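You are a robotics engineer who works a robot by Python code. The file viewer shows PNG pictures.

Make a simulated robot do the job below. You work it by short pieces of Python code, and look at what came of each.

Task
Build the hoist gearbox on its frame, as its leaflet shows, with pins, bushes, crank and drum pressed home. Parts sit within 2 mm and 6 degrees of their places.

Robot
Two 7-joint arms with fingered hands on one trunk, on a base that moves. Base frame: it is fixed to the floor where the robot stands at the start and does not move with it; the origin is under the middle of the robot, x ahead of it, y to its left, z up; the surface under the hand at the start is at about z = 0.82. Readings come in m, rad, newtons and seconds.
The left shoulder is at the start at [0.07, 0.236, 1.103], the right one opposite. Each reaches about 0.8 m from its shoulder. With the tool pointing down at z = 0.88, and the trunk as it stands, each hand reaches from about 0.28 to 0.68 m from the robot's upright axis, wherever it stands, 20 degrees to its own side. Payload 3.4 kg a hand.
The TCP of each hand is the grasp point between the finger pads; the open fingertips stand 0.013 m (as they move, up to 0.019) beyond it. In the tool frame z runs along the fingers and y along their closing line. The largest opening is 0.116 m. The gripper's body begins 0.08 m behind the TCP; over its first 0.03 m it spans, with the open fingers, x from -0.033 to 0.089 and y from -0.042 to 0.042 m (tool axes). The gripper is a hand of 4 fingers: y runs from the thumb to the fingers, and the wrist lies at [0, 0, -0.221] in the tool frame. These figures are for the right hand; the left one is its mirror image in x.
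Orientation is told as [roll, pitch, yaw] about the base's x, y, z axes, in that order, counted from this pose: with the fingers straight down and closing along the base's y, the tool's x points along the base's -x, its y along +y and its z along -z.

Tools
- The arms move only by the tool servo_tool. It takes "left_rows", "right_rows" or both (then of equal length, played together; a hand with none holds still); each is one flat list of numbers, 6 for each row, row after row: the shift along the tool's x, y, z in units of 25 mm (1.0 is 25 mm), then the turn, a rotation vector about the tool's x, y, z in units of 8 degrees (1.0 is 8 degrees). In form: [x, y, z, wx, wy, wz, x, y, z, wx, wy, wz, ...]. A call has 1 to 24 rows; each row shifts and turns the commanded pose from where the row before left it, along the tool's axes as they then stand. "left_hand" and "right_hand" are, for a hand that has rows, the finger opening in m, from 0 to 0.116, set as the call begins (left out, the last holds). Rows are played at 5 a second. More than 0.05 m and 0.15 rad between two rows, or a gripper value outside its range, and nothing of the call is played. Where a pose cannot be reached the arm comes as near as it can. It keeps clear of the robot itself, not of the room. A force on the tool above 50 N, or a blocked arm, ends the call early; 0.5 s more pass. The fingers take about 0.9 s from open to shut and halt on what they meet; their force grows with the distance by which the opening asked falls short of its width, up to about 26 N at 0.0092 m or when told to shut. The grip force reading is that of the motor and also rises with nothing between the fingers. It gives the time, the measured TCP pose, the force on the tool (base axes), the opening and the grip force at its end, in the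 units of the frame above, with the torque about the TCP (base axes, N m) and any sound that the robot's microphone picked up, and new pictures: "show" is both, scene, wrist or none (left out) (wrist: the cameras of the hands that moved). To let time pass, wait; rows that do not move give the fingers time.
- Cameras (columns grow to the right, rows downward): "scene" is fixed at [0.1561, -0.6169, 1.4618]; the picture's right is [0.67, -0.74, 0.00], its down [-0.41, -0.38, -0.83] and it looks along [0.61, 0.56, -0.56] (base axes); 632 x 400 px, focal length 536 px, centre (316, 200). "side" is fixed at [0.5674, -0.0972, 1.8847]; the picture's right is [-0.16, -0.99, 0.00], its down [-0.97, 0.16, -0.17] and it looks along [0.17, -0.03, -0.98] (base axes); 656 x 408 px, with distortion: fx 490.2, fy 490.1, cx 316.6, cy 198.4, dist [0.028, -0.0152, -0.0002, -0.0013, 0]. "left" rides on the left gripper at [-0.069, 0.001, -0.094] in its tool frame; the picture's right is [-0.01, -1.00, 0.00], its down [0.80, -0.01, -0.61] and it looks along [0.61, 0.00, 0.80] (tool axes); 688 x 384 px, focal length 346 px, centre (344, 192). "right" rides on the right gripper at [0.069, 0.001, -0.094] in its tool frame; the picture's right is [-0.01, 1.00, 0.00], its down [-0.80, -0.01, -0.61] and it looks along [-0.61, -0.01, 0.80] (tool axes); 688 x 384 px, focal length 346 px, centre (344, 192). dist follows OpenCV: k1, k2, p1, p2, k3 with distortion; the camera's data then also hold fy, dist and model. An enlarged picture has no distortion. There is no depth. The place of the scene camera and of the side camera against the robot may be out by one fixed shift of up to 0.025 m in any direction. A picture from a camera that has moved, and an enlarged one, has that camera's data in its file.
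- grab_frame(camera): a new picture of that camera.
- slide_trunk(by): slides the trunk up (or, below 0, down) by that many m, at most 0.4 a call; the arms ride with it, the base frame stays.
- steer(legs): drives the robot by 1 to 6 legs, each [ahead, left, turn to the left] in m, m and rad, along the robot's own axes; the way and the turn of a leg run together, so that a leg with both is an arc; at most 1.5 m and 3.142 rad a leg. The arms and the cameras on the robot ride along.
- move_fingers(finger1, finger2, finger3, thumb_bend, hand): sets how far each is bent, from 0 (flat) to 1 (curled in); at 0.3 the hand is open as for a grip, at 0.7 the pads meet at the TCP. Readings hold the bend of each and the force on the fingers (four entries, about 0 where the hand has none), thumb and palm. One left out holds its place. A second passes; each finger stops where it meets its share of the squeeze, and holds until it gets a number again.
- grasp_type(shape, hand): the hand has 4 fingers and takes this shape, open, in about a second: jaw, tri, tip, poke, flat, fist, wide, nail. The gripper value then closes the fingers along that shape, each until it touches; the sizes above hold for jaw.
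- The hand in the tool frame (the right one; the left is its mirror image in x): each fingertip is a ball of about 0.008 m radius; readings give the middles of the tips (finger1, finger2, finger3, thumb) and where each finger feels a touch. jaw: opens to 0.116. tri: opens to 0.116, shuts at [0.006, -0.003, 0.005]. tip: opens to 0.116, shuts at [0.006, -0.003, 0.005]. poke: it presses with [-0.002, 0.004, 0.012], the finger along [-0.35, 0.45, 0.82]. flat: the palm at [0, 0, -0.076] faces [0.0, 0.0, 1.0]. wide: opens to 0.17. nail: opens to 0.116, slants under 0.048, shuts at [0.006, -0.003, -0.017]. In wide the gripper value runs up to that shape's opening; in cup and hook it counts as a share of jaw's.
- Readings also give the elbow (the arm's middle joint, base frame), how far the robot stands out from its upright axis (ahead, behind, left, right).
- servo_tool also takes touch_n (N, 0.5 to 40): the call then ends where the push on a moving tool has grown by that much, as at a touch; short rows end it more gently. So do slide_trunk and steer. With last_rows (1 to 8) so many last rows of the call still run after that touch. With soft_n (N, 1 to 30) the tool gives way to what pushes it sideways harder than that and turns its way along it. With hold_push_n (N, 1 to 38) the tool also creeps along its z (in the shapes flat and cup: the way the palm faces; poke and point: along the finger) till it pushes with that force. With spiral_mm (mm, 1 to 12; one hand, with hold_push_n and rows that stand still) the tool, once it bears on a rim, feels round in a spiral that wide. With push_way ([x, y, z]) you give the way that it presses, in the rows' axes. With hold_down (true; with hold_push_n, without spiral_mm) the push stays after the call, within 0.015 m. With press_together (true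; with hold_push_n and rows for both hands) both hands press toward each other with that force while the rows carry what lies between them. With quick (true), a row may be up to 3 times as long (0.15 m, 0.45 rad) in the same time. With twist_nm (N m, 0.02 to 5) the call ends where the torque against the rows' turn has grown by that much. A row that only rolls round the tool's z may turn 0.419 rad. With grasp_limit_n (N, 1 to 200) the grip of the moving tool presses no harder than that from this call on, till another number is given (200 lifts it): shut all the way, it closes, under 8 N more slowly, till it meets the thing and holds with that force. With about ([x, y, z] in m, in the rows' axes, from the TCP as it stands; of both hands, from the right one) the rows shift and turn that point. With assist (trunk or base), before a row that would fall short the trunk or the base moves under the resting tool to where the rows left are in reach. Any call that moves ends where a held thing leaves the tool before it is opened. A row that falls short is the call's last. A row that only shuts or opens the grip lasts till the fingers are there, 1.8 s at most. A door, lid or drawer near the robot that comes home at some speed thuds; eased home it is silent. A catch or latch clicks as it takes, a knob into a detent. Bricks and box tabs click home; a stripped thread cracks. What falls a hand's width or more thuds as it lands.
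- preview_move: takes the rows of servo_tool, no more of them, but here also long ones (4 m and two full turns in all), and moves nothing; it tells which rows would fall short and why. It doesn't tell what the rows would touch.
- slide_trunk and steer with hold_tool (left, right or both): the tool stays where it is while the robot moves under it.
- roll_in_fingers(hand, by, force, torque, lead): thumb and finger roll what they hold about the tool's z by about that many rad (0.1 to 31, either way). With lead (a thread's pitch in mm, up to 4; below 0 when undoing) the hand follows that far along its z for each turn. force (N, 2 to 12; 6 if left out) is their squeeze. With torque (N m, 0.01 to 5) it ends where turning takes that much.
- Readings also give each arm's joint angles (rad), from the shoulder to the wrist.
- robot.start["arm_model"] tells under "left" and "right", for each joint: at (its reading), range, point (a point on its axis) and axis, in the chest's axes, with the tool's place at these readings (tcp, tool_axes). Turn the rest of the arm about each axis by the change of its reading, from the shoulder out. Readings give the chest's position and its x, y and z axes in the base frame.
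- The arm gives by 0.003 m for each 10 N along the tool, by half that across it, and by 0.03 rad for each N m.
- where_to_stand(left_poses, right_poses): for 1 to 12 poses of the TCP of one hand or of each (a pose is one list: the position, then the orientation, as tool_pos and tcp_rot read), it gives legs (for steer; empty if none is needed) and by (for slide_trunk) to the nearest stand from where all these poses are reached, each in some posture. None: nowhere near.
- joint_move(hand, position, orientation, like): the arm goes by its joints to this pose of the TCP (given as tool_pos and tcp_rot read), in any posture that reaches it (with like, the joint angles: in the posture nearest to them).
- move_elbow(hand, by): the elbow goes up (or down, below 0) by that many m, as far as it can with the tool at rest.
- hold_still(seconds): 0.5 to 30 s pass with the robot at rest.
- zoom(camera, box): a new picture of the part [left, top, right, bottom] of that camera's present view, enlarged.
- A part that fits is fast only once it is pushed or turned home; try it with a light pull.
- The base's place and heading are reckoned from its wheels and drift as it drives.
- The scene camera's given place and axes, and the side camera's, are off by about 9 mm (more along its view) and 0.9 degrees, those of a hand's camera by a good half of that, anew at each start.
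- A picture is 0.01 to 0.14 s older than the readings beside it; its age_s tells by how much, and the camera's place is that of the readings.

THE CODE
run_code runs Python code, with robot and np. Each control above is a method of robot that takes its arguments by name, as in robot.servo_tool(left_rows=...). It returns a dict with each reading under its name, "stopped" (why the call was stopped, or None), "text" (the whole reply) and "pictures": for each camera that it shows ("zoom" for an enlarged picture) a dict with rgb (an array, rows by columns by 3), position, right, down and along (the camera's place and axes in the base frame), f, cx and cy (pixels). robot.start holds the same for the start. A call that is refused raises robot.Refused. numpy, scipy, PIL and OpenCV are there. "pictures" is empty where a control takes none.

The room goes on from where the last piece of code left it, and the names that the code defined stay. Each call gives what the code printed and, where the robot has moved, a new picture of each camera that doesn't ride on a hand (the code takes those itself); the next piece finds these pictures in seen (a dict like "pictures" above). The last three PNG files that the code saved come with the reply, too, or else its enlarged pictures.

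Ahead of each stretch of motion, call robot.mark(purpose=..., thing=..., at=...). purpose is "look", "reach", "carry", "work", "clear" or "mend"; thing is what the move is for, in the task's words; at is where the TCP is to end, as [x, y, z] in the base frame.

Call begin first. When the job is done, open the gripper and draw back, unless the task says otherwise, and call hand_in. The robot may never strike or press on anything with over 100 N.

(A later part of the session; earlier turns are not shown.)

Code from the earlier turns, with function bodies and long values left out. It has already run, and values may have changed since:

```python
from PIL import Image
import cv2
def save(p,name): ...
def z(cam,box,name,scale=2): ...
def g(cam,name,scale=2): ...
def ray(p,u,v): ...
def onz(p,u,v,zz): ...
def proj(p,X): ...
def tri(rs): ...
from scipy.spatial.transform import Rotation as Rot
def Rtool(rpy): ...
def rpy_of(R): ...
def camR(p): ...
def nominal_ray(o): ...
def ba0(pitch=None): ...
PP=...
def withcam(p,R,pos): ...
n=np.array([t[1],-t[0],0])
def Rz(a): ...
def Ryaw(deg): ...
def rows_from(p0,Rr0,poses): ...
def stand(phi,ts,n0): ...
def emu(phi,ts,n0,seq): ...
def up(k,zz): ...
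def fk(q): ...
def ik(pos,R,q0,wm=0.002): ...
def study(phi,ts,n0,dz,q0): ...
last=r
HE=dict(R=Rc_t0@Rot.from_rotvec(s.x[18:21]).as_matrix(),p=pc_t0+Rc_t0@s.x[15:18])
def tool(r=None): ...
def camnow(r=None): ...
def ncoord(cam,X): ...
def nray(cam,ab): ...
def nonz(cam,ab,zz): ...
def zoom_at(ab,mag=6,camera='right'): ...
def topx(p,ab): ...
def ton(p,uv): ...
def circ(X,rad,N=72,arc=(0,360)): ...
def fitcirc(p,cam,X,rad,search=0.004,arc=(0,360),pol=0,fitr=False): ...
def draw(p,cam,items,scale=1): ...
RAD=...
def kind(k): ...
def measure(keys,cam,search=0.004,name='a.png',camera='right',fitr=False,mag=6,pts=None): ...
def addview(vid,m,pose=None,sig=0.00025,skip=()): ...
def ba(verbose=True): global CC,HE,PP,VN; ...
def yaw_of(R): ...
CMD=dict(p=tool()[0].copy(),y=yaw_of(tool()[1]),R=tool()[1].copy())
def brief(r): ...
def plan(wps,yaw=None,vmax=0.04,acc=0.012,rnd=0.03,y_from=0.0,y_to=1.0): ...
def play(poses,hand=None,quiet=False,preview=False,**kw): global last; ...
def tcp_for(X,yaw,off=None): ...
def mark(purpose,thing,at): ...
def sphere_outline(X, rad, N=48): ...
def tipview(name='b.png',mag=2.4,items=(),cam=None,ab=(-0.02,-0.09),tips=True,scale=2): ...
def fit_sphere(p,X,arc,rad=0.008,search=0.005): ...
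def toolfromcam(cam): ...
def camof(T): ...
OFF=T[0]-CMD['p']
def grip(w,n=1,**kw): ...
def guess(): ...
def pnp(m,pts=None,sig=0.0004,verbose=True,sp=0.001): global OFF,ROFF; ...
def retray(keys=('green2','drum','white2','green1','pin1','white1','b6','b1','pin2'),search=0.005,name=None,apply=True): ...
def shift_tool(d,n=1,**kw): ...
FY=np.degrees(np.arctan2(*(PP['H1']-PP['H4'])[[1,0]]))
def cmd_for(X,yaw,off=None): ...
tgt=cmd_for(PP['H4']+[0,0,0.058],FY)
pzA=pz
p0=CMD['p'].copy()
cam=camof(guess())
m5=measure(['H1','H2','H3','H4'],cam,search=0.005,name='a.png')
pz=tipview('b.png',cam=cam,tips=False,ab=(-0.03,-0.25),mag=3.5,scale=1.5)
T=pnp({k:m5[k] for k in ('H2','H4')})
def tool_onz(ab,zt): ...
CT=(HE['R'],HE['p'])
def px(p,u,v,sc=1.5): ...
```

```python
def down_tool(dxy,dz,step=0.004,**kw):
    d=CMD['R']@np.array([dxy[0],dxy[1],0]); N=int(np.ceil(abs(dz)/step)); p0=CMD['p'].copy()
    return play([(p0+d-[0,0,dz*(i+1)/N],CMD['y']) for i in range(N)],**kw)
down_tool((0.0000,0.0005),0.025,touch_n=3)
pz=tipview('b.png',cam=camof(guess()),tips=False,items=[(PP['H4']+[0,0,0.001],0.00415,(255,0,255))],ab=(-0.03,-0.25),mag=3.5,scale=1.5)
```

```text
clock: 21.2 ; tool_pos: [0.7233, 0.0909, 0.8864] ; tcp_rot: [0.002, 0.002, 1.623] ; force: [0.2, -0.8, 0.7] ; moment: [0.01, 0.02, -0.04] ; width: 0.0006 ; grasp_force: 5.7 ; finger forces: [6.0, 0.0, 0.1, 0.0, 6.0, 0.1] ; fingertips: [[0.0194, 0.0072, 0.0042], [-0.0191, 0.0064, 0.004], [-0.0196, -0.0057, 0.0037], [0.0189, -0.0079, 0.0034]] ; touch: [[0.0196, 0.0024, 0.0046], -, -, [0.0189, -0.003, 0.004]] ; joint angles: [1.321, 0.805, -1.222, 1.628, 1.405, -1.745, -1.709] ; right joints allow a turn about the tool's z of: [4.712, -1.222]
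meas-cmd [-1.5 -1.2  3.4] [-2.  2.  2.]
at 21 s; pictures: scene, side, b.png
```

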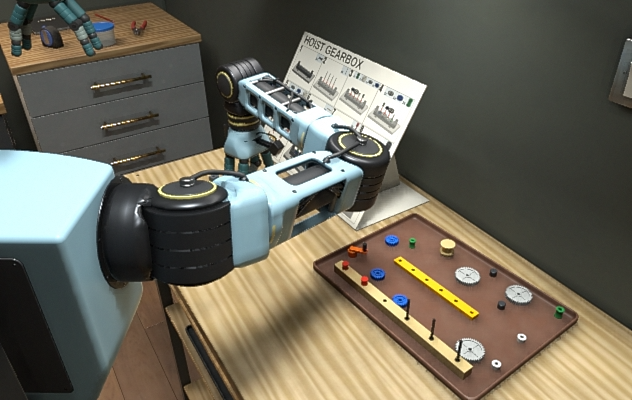

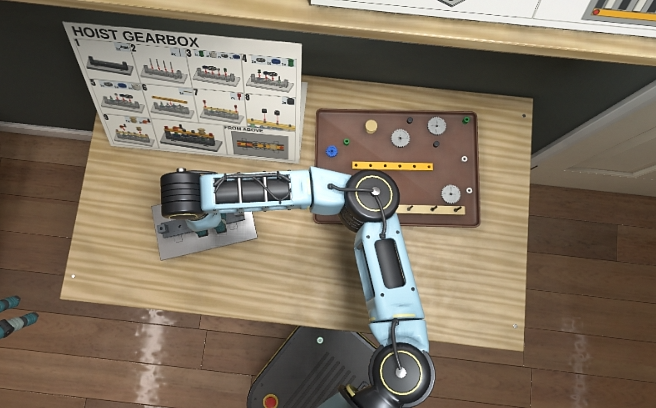

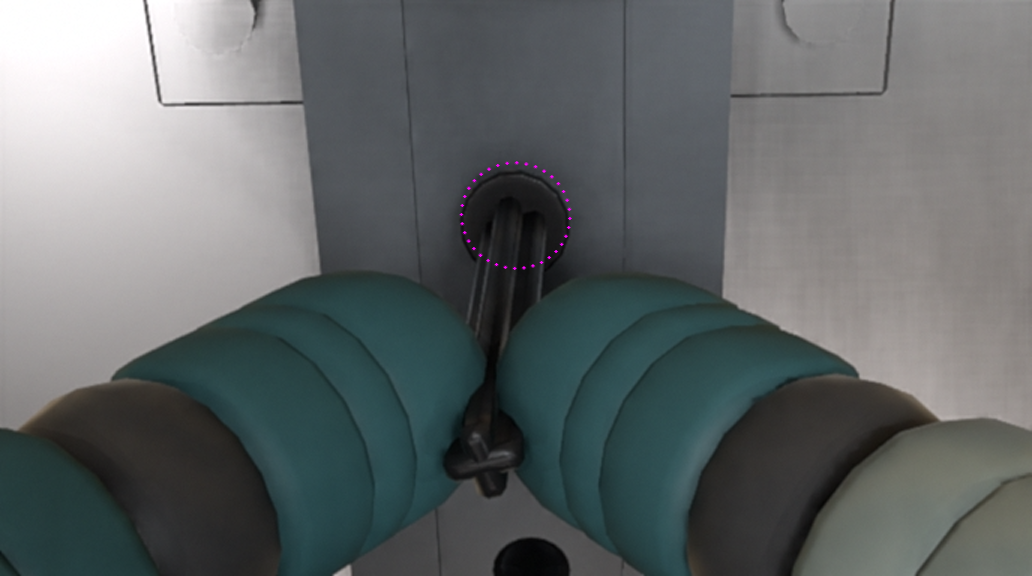

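```python
mark('clear','axle 1',CMD['p']+[0,0,0.03])
grip(0.016,n=2,quiet=True)
cam=camof(guess())
m=measure(['H2','H3'],cam,search=0.002,name=None); 
T=pnp({'H2':m['H2']})
AXH=PP['ax1'][2]-PP['co1'][2]
pz=tipview('b.png',cam=camof(T),tips=False,items=[(PP['H4']+[0,0,0.001],0.00415,(255,0,255)),(PP['H4']+[0,0,0.001+AXH],0.0024,(255,0,255))],ab=(-0.03,-0.2),mag=3.5,scale=1.2)
OFFF=OFF.copy(); OFFT=np.array([-0.0018,-0.0002,0.0023])
def travel(tgt,yaw,ztop,hand=None,**kw):
    p0=CMD['p'].copy(); tgt=np.array(tgt); u=(tgt-p0)*[1,1,0]; u/=np.linalg.norm(u)
    a_=np.array([p0[0],p0[1],max(ztop,p0[2]+0.002)]); b_=np.array([tgt[0],tgt[1],max(ztop,tgt[2]+0.002)])
    return play(plan([a_,b_,tgt],yaw,rnd=kw.pop('rnd',0.025),y_from=kw.pop('y_from',0.08),y_to=kw.pop('y_to',0.92)),hand=hand,**kw)
OFF=OFFT.copy()
mark('reach','axle 2',tcp_for(PP['ax2']-[0,0,0.008],80))
travel(cmd_for(PP['ax2']+[0,0,0.014],80),80,0.935)
cam=camof(guess())
m=measure(['b4','b5','co2','pin1'],cam,search=0.003,name='a.png')
g('right','c.png',1.2)
```

```text
meas-cmd [-1.7 -0.7  3.2] [-2.  2.  2.]
H2 [-0.29  0.31] r 3.28 sc 9.8 | H3 [-0.24  0.19] r 3.28 sc 8.6 | 
pnp corr [ 0.71 -0.33 -0.29 -0.04 -0.04 -0.04] OFF [-0.16 -1.    2.33] res [-0. -0.]
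clock: 26.0 ; tool_pos: [0.6735, -0.299, 0.8977] ; tcp_rot: [-0.001, -0.003, 1.399] ; force: [-1.1, 0.6, -0.4] ; moment: [0.01, 0.04, 0.0] ; width: 0.0169 ; grasp_force: 0.1 ; finger forces: [0.2, 0.1, 0.0, 0.0, 0.0, 0.0] ; fingertips: [[0.0191, 0.016, 0.0036], [-0.0193, 0.016, 0.0044], [-0.0195, -0.0159, 0.0044], [0.0177, -0.0164, 0.0051]] ; joint angles: [1.319, 2.295, -1.374, 2.286, 1.698, -1.463, -2.264] ; right joints allow a turn about the tool's z of: [5.236, -0.698]
meas-cmd [-2.3 -0.7  1.6] [ 3. -2.  3.]
b4 [ 0.18 -1.2 ] r 3.30 sc 12.7 | b5 [ 0.15 -1.14] r 3.30 sc 12.8 | co2 [ 0.23 -0.33] r 4.00 sc 6.8 | pin1 [ 0.34 -1.25] r 6.00 sc 7.8 |
at 26 s; pictures: scene, side, b.png, a.png, c.png
```

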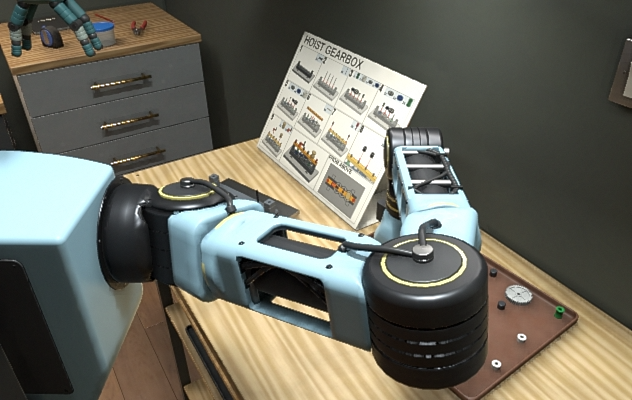

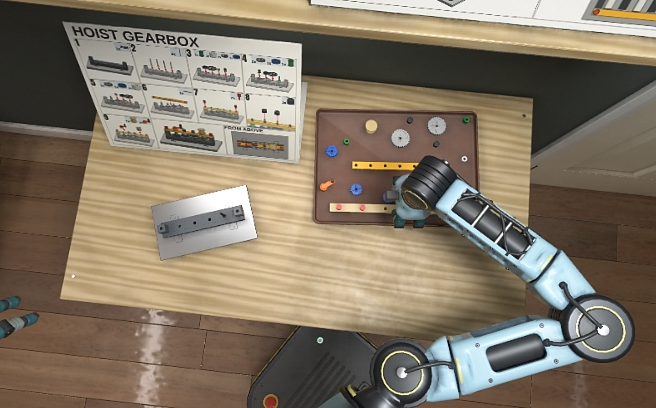

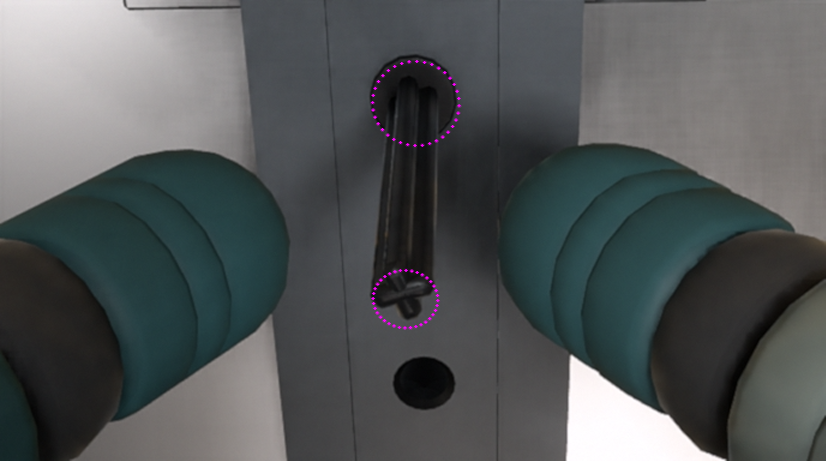

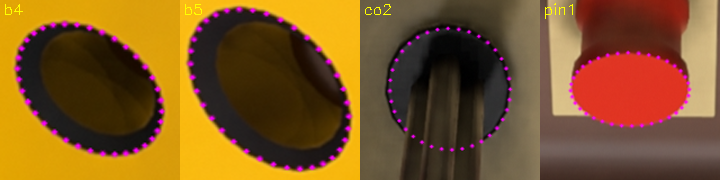

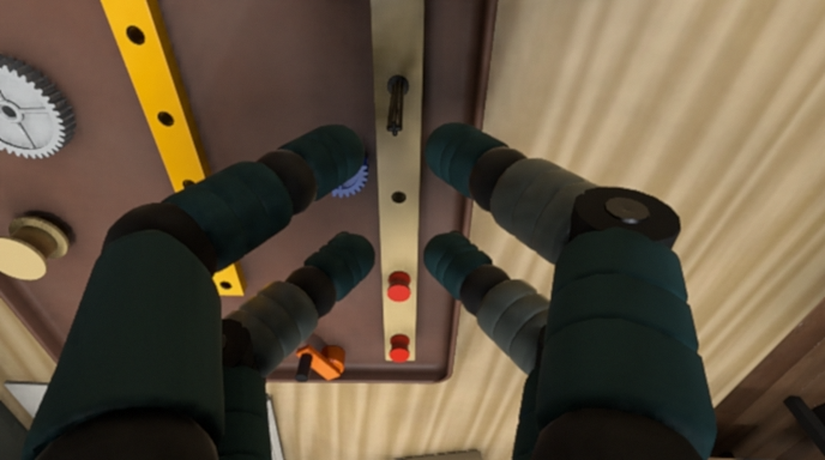

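```python
RAD['co']=0.00415
def intool(T,X): return T[1].T@(np.array(X)-T[0])
def visible(cam,X,rad=0.005):
    ab=ncoord(cam,X)[0]
    if abs(ab[0])>0.95 or abs(ab[1])>0.52: return False
    return True
def axle_down(i,refs):
    global T
    cam=camof(guess()); m=measure(refs+['co%d'%i],cam,search=0.003,name=None)
    T=pnp({k:m[k] for k in refs}); C=nonz(camof(T),m['co%d'%i],PP['co1'][2]); print('collar moved',((C-PP['co%d'%i])*1e3).round(2))
    PP['co%d'%i]=C; PP['ax%d'%i]=C+[0,0,AXH]
    tipview('a.png',cam=camof(T),tips=False,items=[(C,0.00415,(255,0,255)),(C+[0,0,AXH],0.0024,(255,0,255))],ab=(-0.03,-0.3),mag=5,scale=1)
    d=C+[0,0,AXH-0.0075]-(T[0]+T[1]@np.array([0.0193,0,0.005])); print('move',(d*1e3).round(2))
    play(plan([CMD['p']+d*[1,1,0.4],CMD['p']+d],vmax=0.012,acc=0.005,rnd=0.005),quiet=True)
    cam=camof(guess()); p=zoom_at(ncoord(cam,C)[0]); C2,_,sc=fitcirc(p,cam,C,0.00415,0.002)
    print('collar in tool',(intool(guess(),C2)*1e3).round(2),sc)
    return tipview('b.png',cam=cam,tips=False,items=[(C2,0.00415,(255,0,255)),(C2+[0,0,AXH],0.0024,(255,0,255))],ab=(-0.03,-0.22),mag=4.5,scale=1)
pz=axle_down(2,['b4','b5','pin1','pin2'])
```

```text
b4 [ 0.18 -1.2 ] r 3.30 sc 12.8 | b5 [ 0.15 -1.14] r 3.30 sc 12.7 | pin1 [ 0.34 -1.25] r 6.00 sc 7.7 | pin2 [ 0.42 -0.91] r 6.00 sc 8.2 | co2 [ 0.36 -0.43] r 4.15 sc 7.8 | 
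pnp corr [-0.2   0.88 -0.15 -0.8  -0.48  1.14] OFF [-2.17  0.52  1.9 ] res [ 0.7  0.5 -0.7 -0.1 -0.5 -0.1  0.7 -0.4]
collar moved [0.2  0.35 0.06]
move [  0.54  -0.2  -21.07]
meas-cmd [-1.1 -0.9  1.7] [ 2. -2.  5.]
collar in tool [19.21  0.34 36.66] 7.735778817292681
at 27 s; pictures: scene, side, a.png, b.png
```

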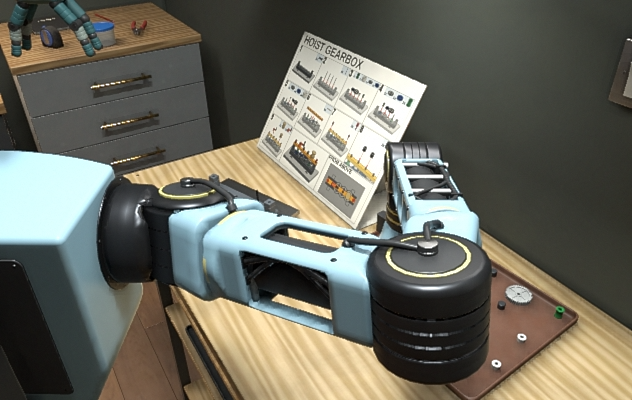

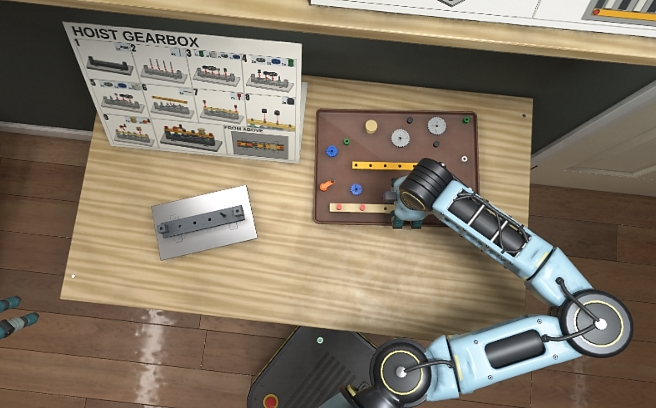

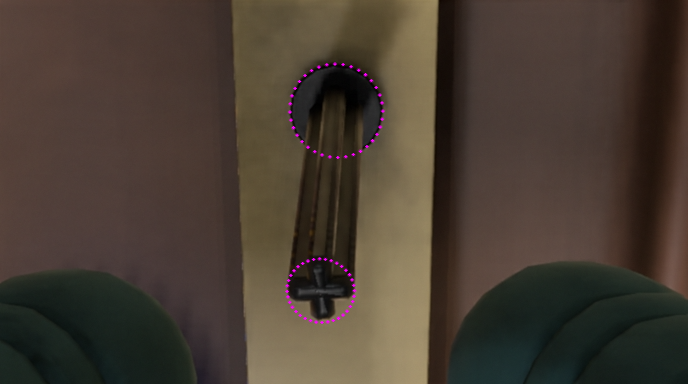

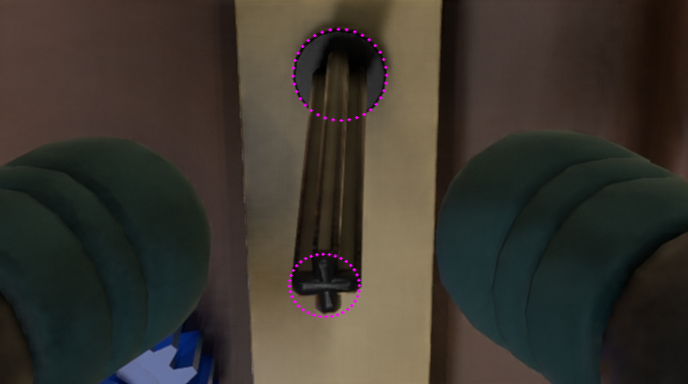

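```python
def ff(): return last['right_finger forces']
def axle_close():
    grip(0.0036,n=1,quiet=True,grasp_limit_n=6); grip(0.0004,n=3)
    return ff()[0]>2 and ff()[4]>2
def carry(tgt,yaw,ztop,straight=(0.002,0.006,0.012,0.02),**kw):
    p0=CMD['p'].copy(); y0=CMD['y']; pre=[(p0+[0,0,dz],y0) for dz in straight]
    CMD['p']=pre[-1][0]; tgt=np.array(tgt)
    ps=plan([[p0[0],p0[1],max(ztop,CMD['p'][2]+0.002)],[tgt[0],tgt[1],max(ztop,tgt[2]+0.002)],tgt],yaw,rnd=0.025,y_from=kw.pop('y_from',0.05),y_to=0.92)
    CMD['p']=p0
    return play(pre+ps,**kw)
def axle_look(H,refs):
    global T,pz
    cam=camof(guess()); m=measure([H]+refs,cam,search=0.003,name=None); T=pnp(m)
    pz=zoom_at((-0.03,-0.25),3.5)
    C,rd,sc=fitcirc(pz,CT,np.array([0.0187,0,0.0368]),0.00415,0.003,arc=(-110,110))
    ht=intool(T,nonz(camof(T),m[H],PP[H][2])); print('collar',(C*1e3).round(2),sc,'hole',(ht*1e3).round(2))
    Image.fromarray(draw(pz,CT,[(C,0.00415,(255,0,255)),(ht,0.00328,(0,255,0)),(np.array([0.0187,0,-0.0024]),0.0024,(255,255,0))],1.5)).save('a.png')
    return C,ht
if axle_close():
    OFF=OFFF.copy(); mark('carry','axle 2',tcp_for(PP['H3']+[0,0,0.033],FY))
    carry(cmd_for(PP['H3']+[0,0,0.058],FY),FY,0.955)
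    C,ht=axle_look('H3',['H1'])
```

```text
meas-cmd [-1.2 -1.   1.7] [ 2. -2.  5.]
clock: 29.0 ; tool_pos: [0.6752, -0.2995, 0.8768] ; tcp_rot: [-0.002, -0.002, 1.401] ; force: [-0.3, -0.4, 0.5] ; mean force: [0.1, 0.07, -0.06] ; moment: [-0.02, 0.0, 0.0] ; width: 0.0063 ; grasp_force: 6.5 ; finger forces: [3.7, 0.0, 0.0, 0.1, 3.6, 0.0] ; fingertips: [[0.0185, 0.0092, 0.0032], [-0.019, 0.0056, 0.0027], [-0.0191, -0.0051, 0.0022], [0.0185, -0.0079, 0.0034]] ; touch: [[0.0191, 0.0033, 0.003], -, -, [0.0189, -0.0028, 0.0032]] ; joint angles: [1.299, 2.281, -1.438, 2.281, 1.656, -1.395, -2.26] ; right joints allow a turn about the tool's z of: [5.236, -0.698]
meas-cmd [-1.2 -1.   1.7] [ 2. -2.  5.]
clock: 33.6 ; tool_pos: [0.7206, 0.125, 0.9101] ; tcp_rot: [-0.001, -0.003, 1.622] ; force: [-0.1, -0.1, -0.2] ; moment: [0.01, -0.01, 0.0] ; width: 0.0063 ; grasp_force: 5.9 ; finger forces: [3.4, 0.0, 0.1, 0.0, 3.5, 0.1] ; fingertips: [[0.0185, 0.0092, 0.0032], [-0.019, 0.0056, 0.0027], [-0.0191, -0.0051, 0.0022], [0.0185, -0.0079, 0.0034]] ; touch: [[0.0193, 0.0015, 0.004], -, -, [0.0189, -0.0015, 0.0031]] ; joint angles: [1.428, 0.693, -1.278, 1.513, 1.443, -1.759, -1.695] ; right joints allow a turn about the tool's z of: [4.712, -1.222]
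meas-cmd [-1.5 -0.2  2.3] [ 3. -1.  1.]
H3 [ 0.33 -0.04] r 3.28 sc 7.4 | H1 [0.06 0.61] r 3.28 sc 6.9 | 
pnp corr [ 0.3   0.22 -1.62 -0.16 -0.03 -0.25] OFF [-0.32 -0.5   0.7 ] res [ 0.2  0.2 -0.2 -0.3]
collar [19.   -0.39 36.8 ] 7.92180464750686 hole [19.7  -0.07 61.31]
at 34 s; pictures: scene, side, a.png
```

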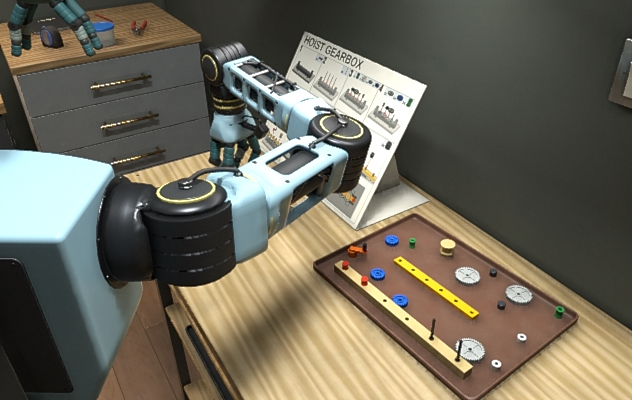

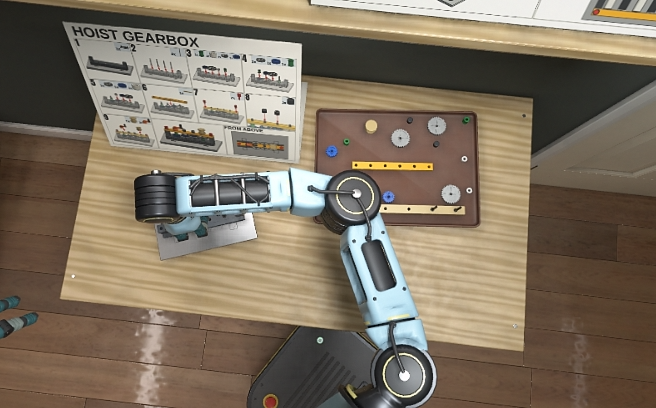

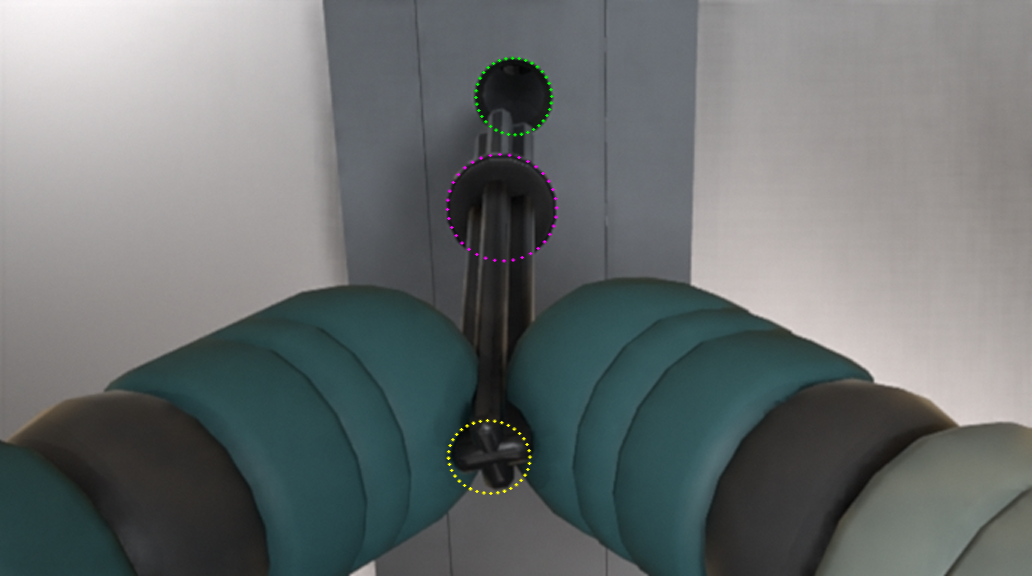

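```python
OFF[2]=0.002
down_tool((0.00027,0.00045),0.025,touch_n=3)
def axle_release(H,name='c.png'):
    mark('clear','axle',CMD['p']+[0,0,0.03]); grip(0.016,n=1,quiet=True)
    return tipview(name,cam=camof(guess()),tips=False,items=[(PP[H]+[0,0,0.001],0.00415,(255,0,255)),(PP[H]+[0,0,0.001+AXH],0.0024,(255,0,255))],ab=(-0.03,-0.22),mag=4,scale=1)
if not last['stopped']:
    axle_release('H3')
    OFF=np.array([-0.002,0.0003,0.002]); YP=72
    mark('reach','axle 3',tcp_for(PP['ax3']-[0,0,0.008],YP))
    travel(cmd_for(PP['ax3']+[0,0,0.014],YP),YP,0.935)
    pz=axle_down(3,['b5','b4','pin2'])
```

```text
clock: 35.3 ; tool_pos: [0.7193, 0.1235, 0.8988] ; tcp_rot: [-0.001, -0.003, 1.622] ; force: [0.5, -0.2, 0.3] ; moment: [-0.01, 0.03, -0.01] ; width: 0.0061 ; grasp_force: 6.6 ; finger forces: [0.0, 0.0, 0.1, 0.0, 0.0, 0.1] ; fingertips: [[0.0191, 0.0064, 0.0026], [-0.019, 0.0056, 0.0027], [-0.0191, -0.0051, 0.0022], [0.0179, -0.0069, 0.0026]] ; joint angles: [1.403, 0.696, -1.283, 1.52, 1.428, -1.738, -1.696] ; right joints allow a turn about the tool's z of: [4.712, -1.222] ; stopped in row 6 (right hand): the force on the tool changed by as much as was asked; the commanded pose now lies on the row's line, as far along as the tool got
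meas-cmd [-2.4 -1.4 16. ] [ 3. -1.  1.]
at 36 s; pictures: scene, side
```

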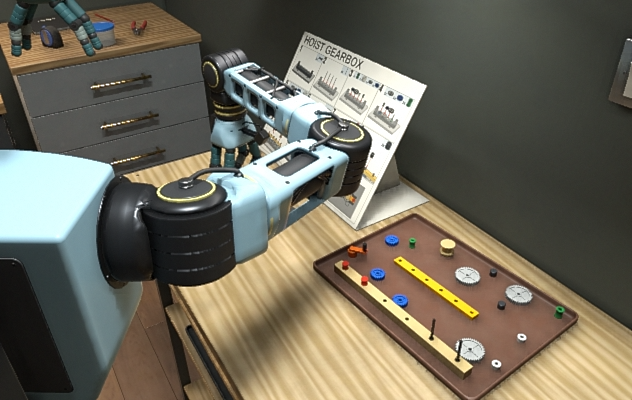

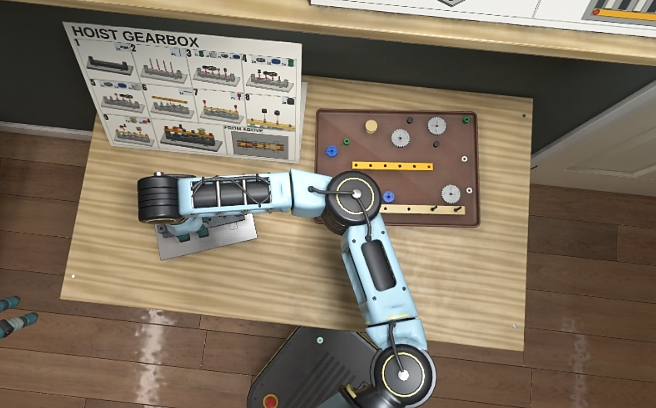

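```python
CMD['p']=CMD['p']+[0,0,0.0138]
g('right','a.png',1.5)
pz=tipview('b.png',cam=camof(guess()),tips=False,ab=(-0.03,-0.22),mag=3.5,scale=1.5)
z('side',[150,190,260,260],'c.png',1.5)
```

```text
at 37 s; pictures: a.png, b.png, c.png
```

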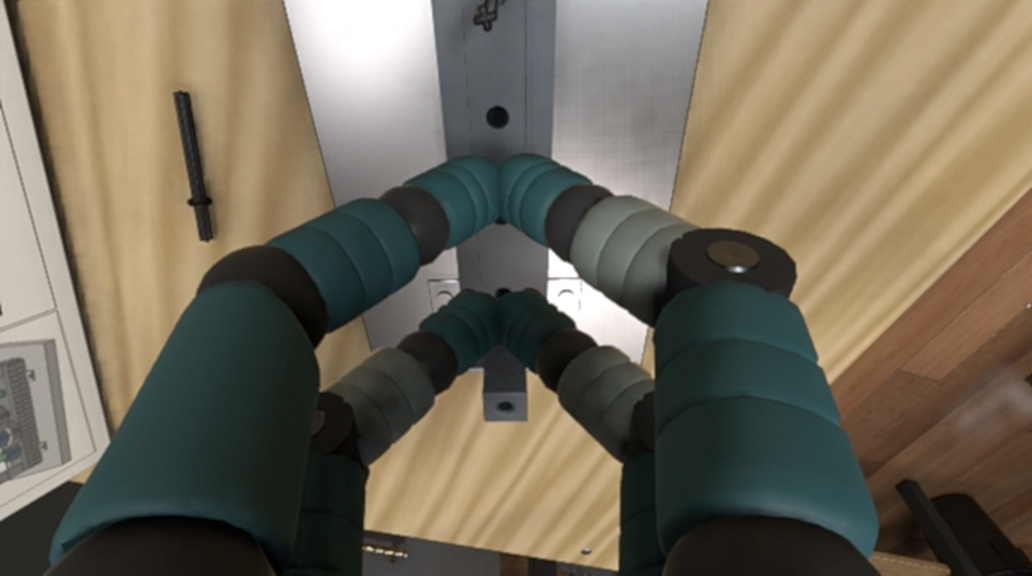

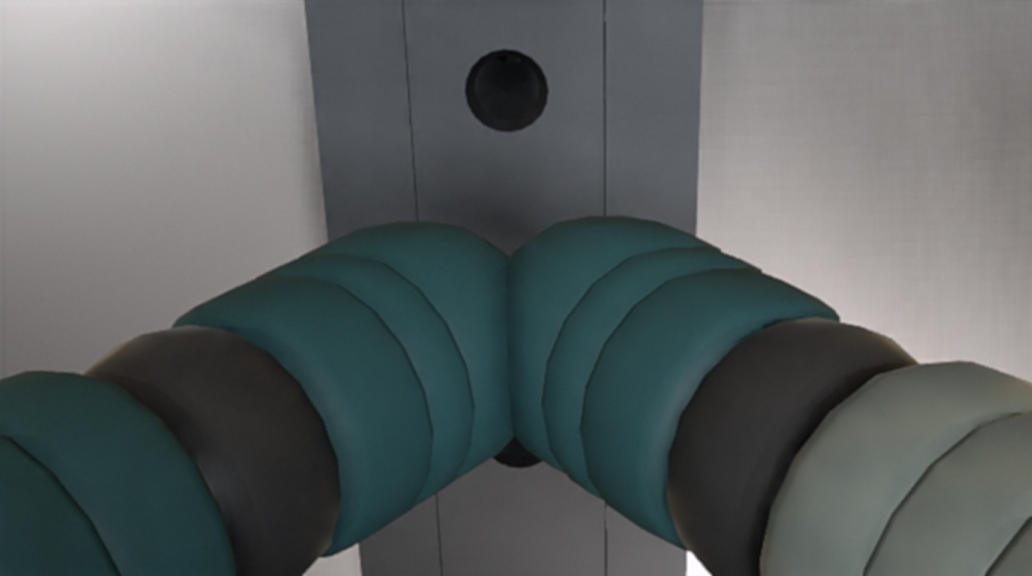

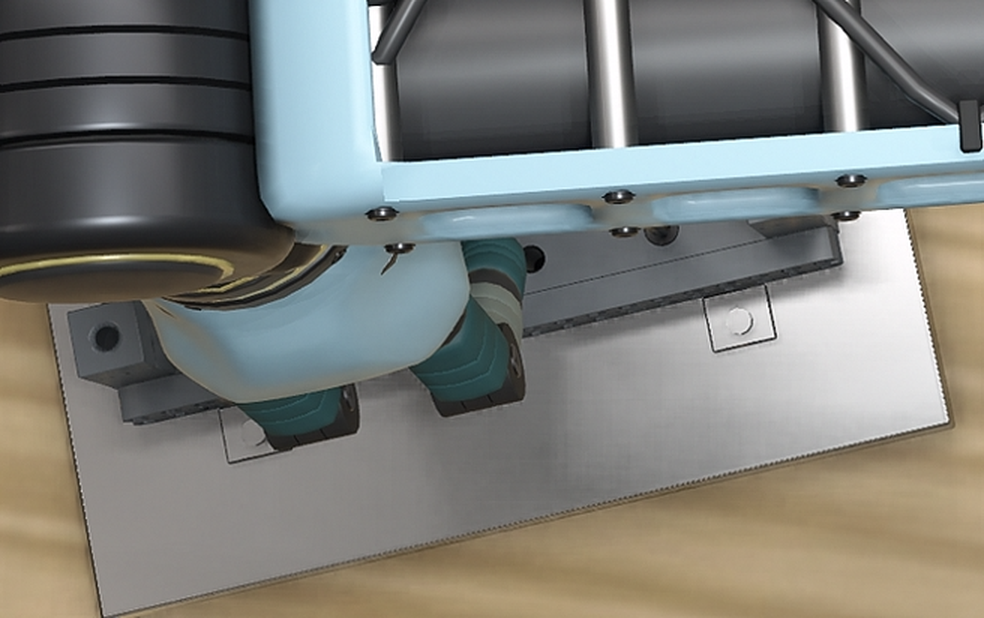

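```python
cam=camof(guess())
m=measure(['H3','P1'],cam,search=0.003,name='a.png')
for zt in (0.050,0.051,0.052,0.053): print(zt,(tool_onz(m['H3'],zt)*1e3).round(2))
Hc,rd,sc=fitcirc(pz,CT,tool_onz(m['H3'],0.0516),0.00328,0.001,fitr=True); print(Hc,rd)
print(guess()[0],tool()[0])
pa=g('right','c.png',1)
A=nonz(cam,ton(pa,(181/1.5,92/1.5)),0.822); B=nonz(cam,ton(pa,(206/1.5,239/1.5)),0.825); print(A,B,np.linalg.norm(A-B))
pax=tipview('b.png',cam=cam,tips=False,ab=ncoord(cam,(A+B)/2)[0],mag=3.2,scale=1.5)
ph=zoom_at(m['H3'],6); Image.fromarray(cv2.resize(np.clip(ph['rgb'].astype(float)*2.2,0,255).astype(np.uint8)[60:330,200:490],None,fx=2.5,fy=2.5)).save('c.png')
```

```text
H3 [-0.11  0.5 ] r 3.28 sc 7.2 | P1 [-0.11  2.96] r 3.60 sc 4.3 | 
0.05 [19.36 -0.38 50.  ]
0.051 [19.02 -0.42 51.  ]
0.052 [18.68 -0.46 52.  ]
0.053 [18.34 -0.5  53.  ]
[ 0.0187709  -0.00045074  0.0516    ] 0.00339
[0.72136911 0.1243679  0.89860673] [0.7193 0.1235 0.8988]
[0.82713704 0.11000763 0.822     ] [0.83516093 0.16500417 0.825     ] 0.055659696459087304
at 37 s; pictures: a.png, b.png, c.png
```

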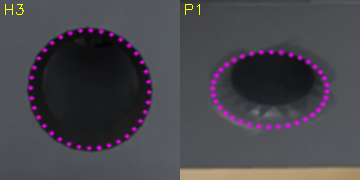

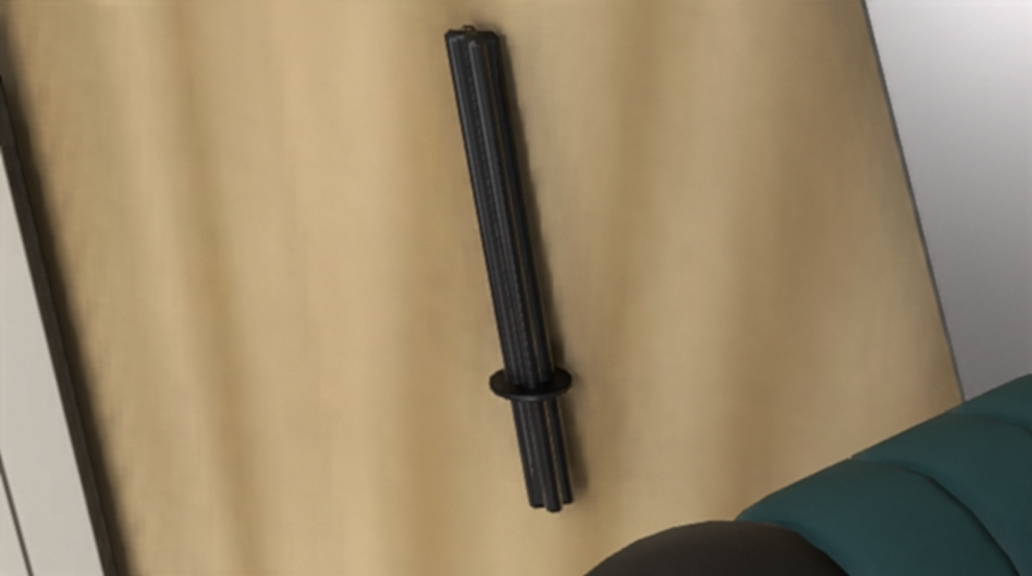

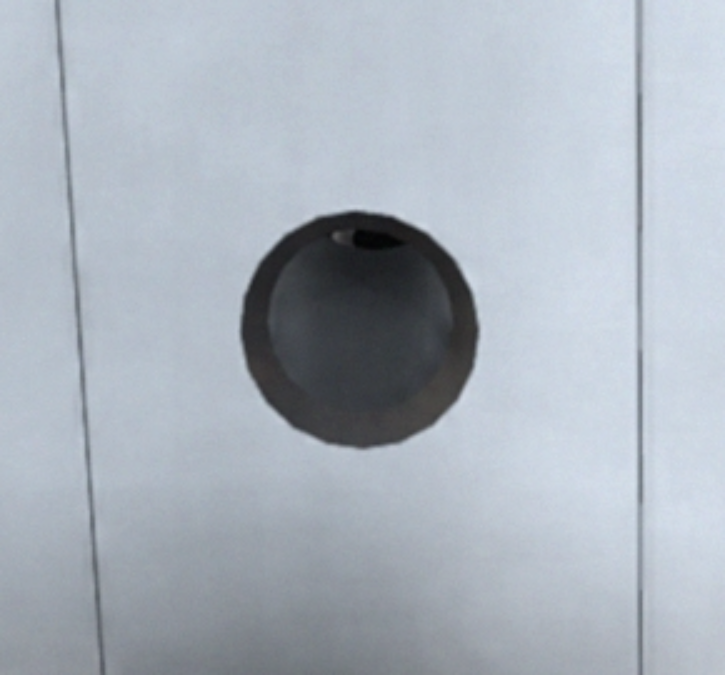

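```python
for zt in (0.818,0.819,0.820,0.821):
    A=nonz(cam,px(pax,472,35),zt+0.0024); Cc=nonz(cam,px(pax,531,384),zt+0.00415); B=nonz(cam,px(pax,552,503),zt+0.0048)
    print(zt,(A*1e3).round(1),(Cc*1e3).round(1),np.linalg.norm(A-Cc).round(4),np.linalg.norm(A-B).round(4))
print('leaflet base',[nonz(cam,ton(pa,(u/1.5,v/1.5)),0.82).round(3) for u,v in ((18,2),(110,448))], (A@n).round(3))
# left viewing pose
def leftpose(dist=0.34,az=40,el=15,F=np.array([0.722,0.125,0.875])):
    az,el=np.radians(az),np.radians(el); al=np.array([np.cos(el)*np.cos(az),-np.cos(el)*np.sin(az),-np.sin(el)]); h=np.array([np.cos(az),-np.sin(az),0])
    dep=el+np.radians(37.4); zt=h*np.cos(dep)-np.array([0,0,1])*np.sin(dep); xt=h*np.sin(dep)+np.array([0,0,1])*np.cos(dep)
    R=np.array([xt,np.cross(zt,xt),zt]).T; return F-al*dist-R@np.array([-0.069,0.001,-0.094]),R
LP,LR=leftpose(); print(LP,rpy_of(LR))
lp0=np.array(last['left_tool_pos']); lR0=Rtool(last['left_tcp_rot'])
def ease(N): 
    k=np.arange(1,N+1)/N; return k*k*(3-2*k)*0.6+k*0.4
def interp(p0,Ra,p1,Rb,N):
    rv=Rot.from_matrix(Ra.T@Rb).as_rotvec(); return [(p0+(p1-p0)*k,Ra@Rot.from_rotvec(rv*k).as_matrix()) for k in ease(N)]
print(np.degrees(np.linalg.norm(Rot.from_matrix(lR0.T@LR).as_rotvec())))
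lrows=rows_from(lp0,lR0,interp(lp0,lR0,LP,LR,18))
print(np.abs(np.array(lrows).reshape(-1,6)).max(0), robot.preview_move(left_rows=lrows)['text'])
# horizontal insertion poses, own IK
def chest(): return np.array(last['chest position']),np.array(last['chest axes']).T
def Rhor(hd): 
    zt=np.array([np.cos(np.radians(hd)),np.sin(np.radians(hd)),0]); xt=np.array([0,0,1.]); return np.array([xt,np.cross(zt,xt),zt]).T
cp,cR=chest()
for H,hd in (('H1',30),('H1',45),('H1',60),('H2',5),('H2',20)):
    R=Rhor(hd); P_=PP[H]+[0,0,0.035]-R@np.array([-0.019,0,-0.012])
    q,e=ik(cR.T@(P_-cp),cR.T@R,np.array(last['right_joint angles']))
    print(H,hd,q.round(2),round(e,4),(cR@fk(q)[2]+cp).round(3))
```

```text
0.818 [828.2 110.8 820.4] [834.3 150.4 822.2] 0.0401 0.0563
0.819 [827.6 110.4 821.4] [833.6 149.8 823.2] 0.0399 0.056
0.82 [827.  110.1 822.4] [833.  149.3 824.2] 0.0397 0.0557
0.821 [826.4 109.8 823.4] [832.3 148.7 825.2] 0.0394 0.0554
leaflet base [array([0.868, 0.086, 0.82 ]), array([0.936, 0.308, 0.82 ])] 0.766
[0.55687602 0.26486088 0.93062327] [-2.22044605e-16  6.56243799e-01  2.44346095e+00]
104.6323890420325
[0.16580153 0.15250139 0.71103685 0.29443598 0.24783069 0.85969519] every row is in reach
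left fingertips at the last pose, as now bent (base frame): [[0.504, 0.222, 0.915], [0.527, 0.203, 0.938], [0.612, 0.304, 0.939], [0.589, 0.323, 0.915]]
H1 30 [ 1.36  0.68 -2.02  1.98 -0.4  -1.61 -2.69] 0.0 [ 0.661 -0.176  1.043]
H1 45 [ 1.32  0.89 -1.98  2.05 -0.62 -1.26 -2.67] 0.0 [ 0.661 -0.233  1.043]
H1 60 [ 1.19  1.06 -1.83  2.03 -0.88 -0.84 -2.55] 0.0 [ 0.65  -0.282  1.038]
H2 5 [ 1.7   0.23 -2.38  1.83  0.39 -1.99 -2.25] 0.0 [ 0.629 -0.061  1.118]
H2 20 [ 1.3   0.68 -1.96  2.   -0.36 -1.8  -2.73] 0.0 [ 0.658 -0.176  1.03 ]
at 37 s; pictures: scene, side
```

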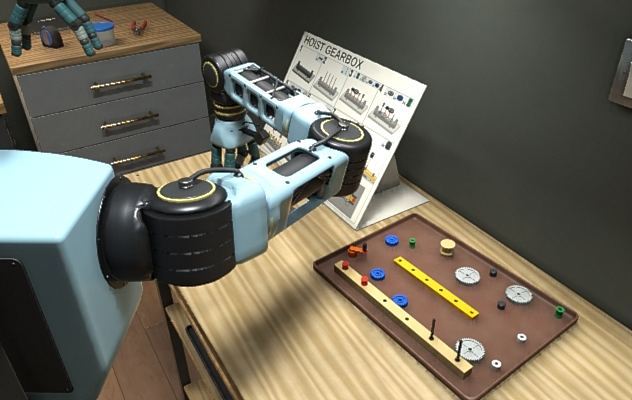

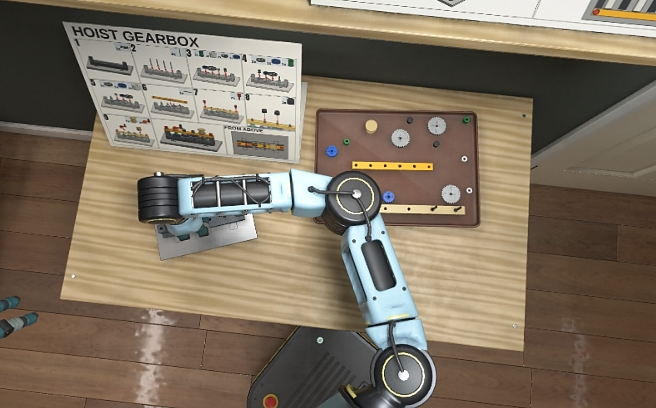

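```python
def asR(y): return y if isinstance(y,np.ndarray) else Ryaw(y)
def play(poses,hand=None,quiet=False,preview=False,**kw):
    global last
    rows=rows_from(CMD['p'],CMD['R'],[(q,asR(y)) for q,y in poses])
    if preview:
        print(len(poses),'rows:',robot.preview_move(right_rows=rows[:144])['text'].split('\n')[0]); return
    if hand is not None: kw['right_hand']=float(hand)
    start=CMD['p'].copy(); before=tool()[0]
    for i in range(0,len(rows),144):
        last=robot.servo_tool(right_rows=rows[i:i+144],**kw)
        if last['stopped']: break
    CMD.update(p=np.array(poses[-1][0]),y=poses[-1][1],R=asR(poses[-1][1]))
    if last['stopped']:
        path=np.array([start]+[q for q,_ in poses]); dn=np.concatenate([np.linspace(path[i],path[i+1],40) for i in range(len(path)-1)])
        CMD['p']=dn[np.argmin(np.linalg.norm(dn-(tool()[0]-MOFF),axis=1))]; quiet=False
    if not quiet: brief(last)
    print('meas-cmd',((tool()[0]-CMD['p'])*1000).round(1),(Rot.from_matrix(tool()[1]@CMD['R'].T).as_rotvec()*1000).round(0))
    return last
MOFF=np.array([-0.0016,-0.0007,0.0023])
A=np.array([0.8270,0.1101,0.8224]); uA=np.array([0.0060,0.0392,0]); uA/=np.linalg.norm(uA); YA=np.degrees(np.arctan2(uA[1],uA[0]))
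REAR=np.array([-0.019,0,0.0])
GX=A+0.013*uA
tgt=cmd_for([GX[0],GX[1],0.85],YA,REAR)
mark('mend','axle 2',tgt-[0,0,0.03])
last=robot.grasp_type(shape='nail',hand='right'); brief(last)
p0=CMD['p'].copy()
ps=plan([p0+[0.005,0,0.025],[tgt[0]-0.004,tgt[1],0.92],tgt],YA,vmax=0.016,acc=0.004)
N=max(len(ps),18); ps+= [ps[-1]]*(N-len(ps)); print(N)
lrows=rows_from(lp0,lR0,interp(lp0,lR0,LP,LR,N))
play(ps,hand=0.016,left_rows=lrows)
g('right','a.png',1.5); g('left','b.png',1.5)
```

```text
clock: 37.5 ; tool_pos: [0.7196, 0.1236, 0.8988] ; tcp_rot: [-0.001, -0.003, 1.622] ; force: [0.1, 0.3, -0.1] ; moment: [0.01, -0.04, -0.03] ; width: 0.1139 ; grasp_force: 0.1 ; finger forces: [0.0, 0.0, 0.0, 0.0, 0.0, 0.0] ; fingertips: [[0.0187, 0.0621, 0.0054], [-0.0188, 0.0619, 0.0061], [-0.0193, -0.0617, 0.0061], [0.0183, -0.0629, 0.0049]] ; joint angles: [1.403, 0.696, -1.283, 1.518, 1.428, -1.738, -1.696]
18
clock: 42.3 ; tool_pos: [0.8237, 0.103, 0.8489] ; tcp_rot: [0.002, 0.002, 1.421] ; force: [1.3, -0.6, -0.7] ; moment: [0.02, -0.02, 0.01] ; width: 0.0161 ; grasp_force: 0.0 ; finger forces: [0.1, 0.0, 0.1, 0.1, 0.0, 0.1] ; fingertips: [[0.0188, 0.0162, -0.0165], [-0.0189, 0.0151, -0.017], [-0.0191, -0.0174, -0.0172], [0.0188, -0.0166, -0.017]] ; joint angles: [1.356, 0.623, -1.278, 1.056, 1.337, -1.627, -1.883] ; left joints allow a turn about the tool's z of: [4.014, -2.618] ; right joints allow a turn about the tool's z of: [4.887, -1.047]
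meas-cmd [-2.7 -1.7  0.9] [-2.  2.  2.]
at 42 s; pictures: scene, side, a.png, b.png
```

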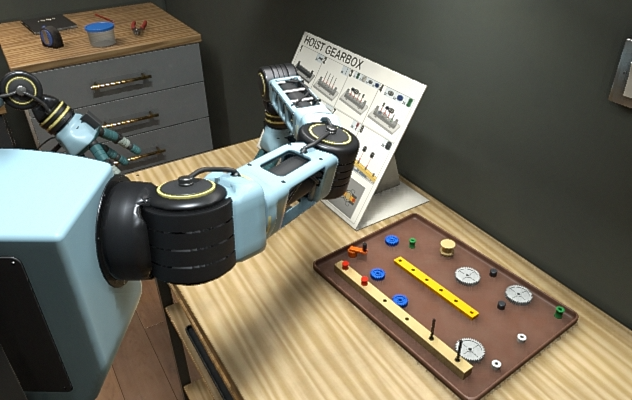

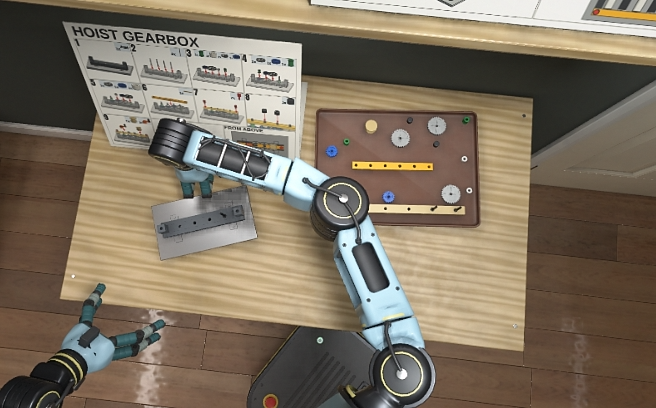

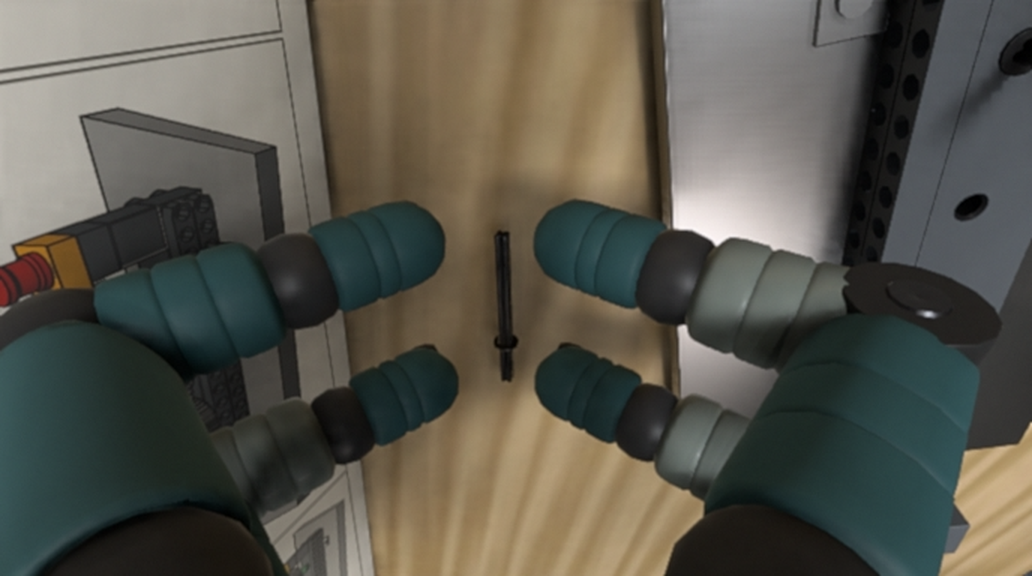

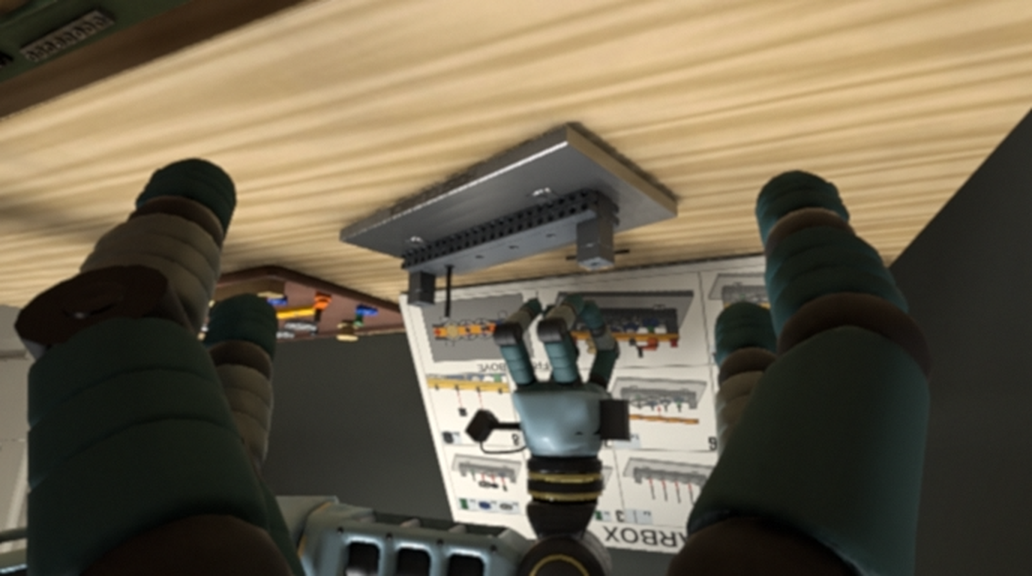

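```python
def zl_(box,name,scale=1.5):
    p=robot.zoom(camera='left',box=box)['pictures']['zoom']
    Image.fromarray(cv2.resize(p['rgb'][::-1,::-1],None,fx=scale,fy=scale,interpolation=cv2.INTER_CUBIC)).save(name); return p
pL=zl_([300,150,450,270],'a.png')
OFF=np.array([-0.001,-0.001,0.0013]); cam=camof(guess())
m=measure(['H3'],cam,search=0.003,name=None)
pz=tipview('b.png',cam=cam,tips=True,ab=(-0.02,0.04),mag=3,scale=1.5)
pa=robot.grab_frame(camera='right')['pictures']['right']
Tg=guess()
for nme,uv,zz in (('leaf0',(310,10),0.82),('leaf1',(372,570),0.82),('plate0',(664,10),0.83),('plate1',(678,380),0.83),('axtop',(502,233),0.8224),('axcol',(506,342),0.8242)):
    print(nme,(intool(Tg,nonz(cam,px(pa,*uv),zz))*1e3).round(1))
# finger joints: on the planes x=+-0.019
def tool_onx(ab,xt):
    d=HE['R']@np.array([ab[0],ab[1],1]); return HE['p']+d*(xt-HE['p'][0])/d[0]
for nme,uv,xt in (('dist L',(298,280),.019),('dist R',(677,278),.019),('mid R rear',(700,455),-.019),('mid R',(900,335),.019),('dist L rear',(340,425),-.019)):
    print(nme,(tool_onx(px(pa,*uv),xt)*1e3).round(1))
```

```text
H3 [-1.71 -0.43] r 3.28 sc 8.2 | 
leaf0 [ 50.5 -39.7  29.2]
leaf1 [-210.4  -73.4   30. ]
plate0 [51.  35.2 19.1]
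plate1 [-57.4  56.9  19.4]
axtop [-5.3  0.7 26.9]
axcol [-45.1   0.8  25.2]
dist L [ 19.  -31.5 -28. ]
dist R [ 19.   31.4 -28.7]
mid R rear [-19.   40.7 -36. ]
mid R [ 19.   59.5 -43. ]
dist L rear [-19.  -32.8 -27.8]
at 42 s; pictures: a.png, b.png
```

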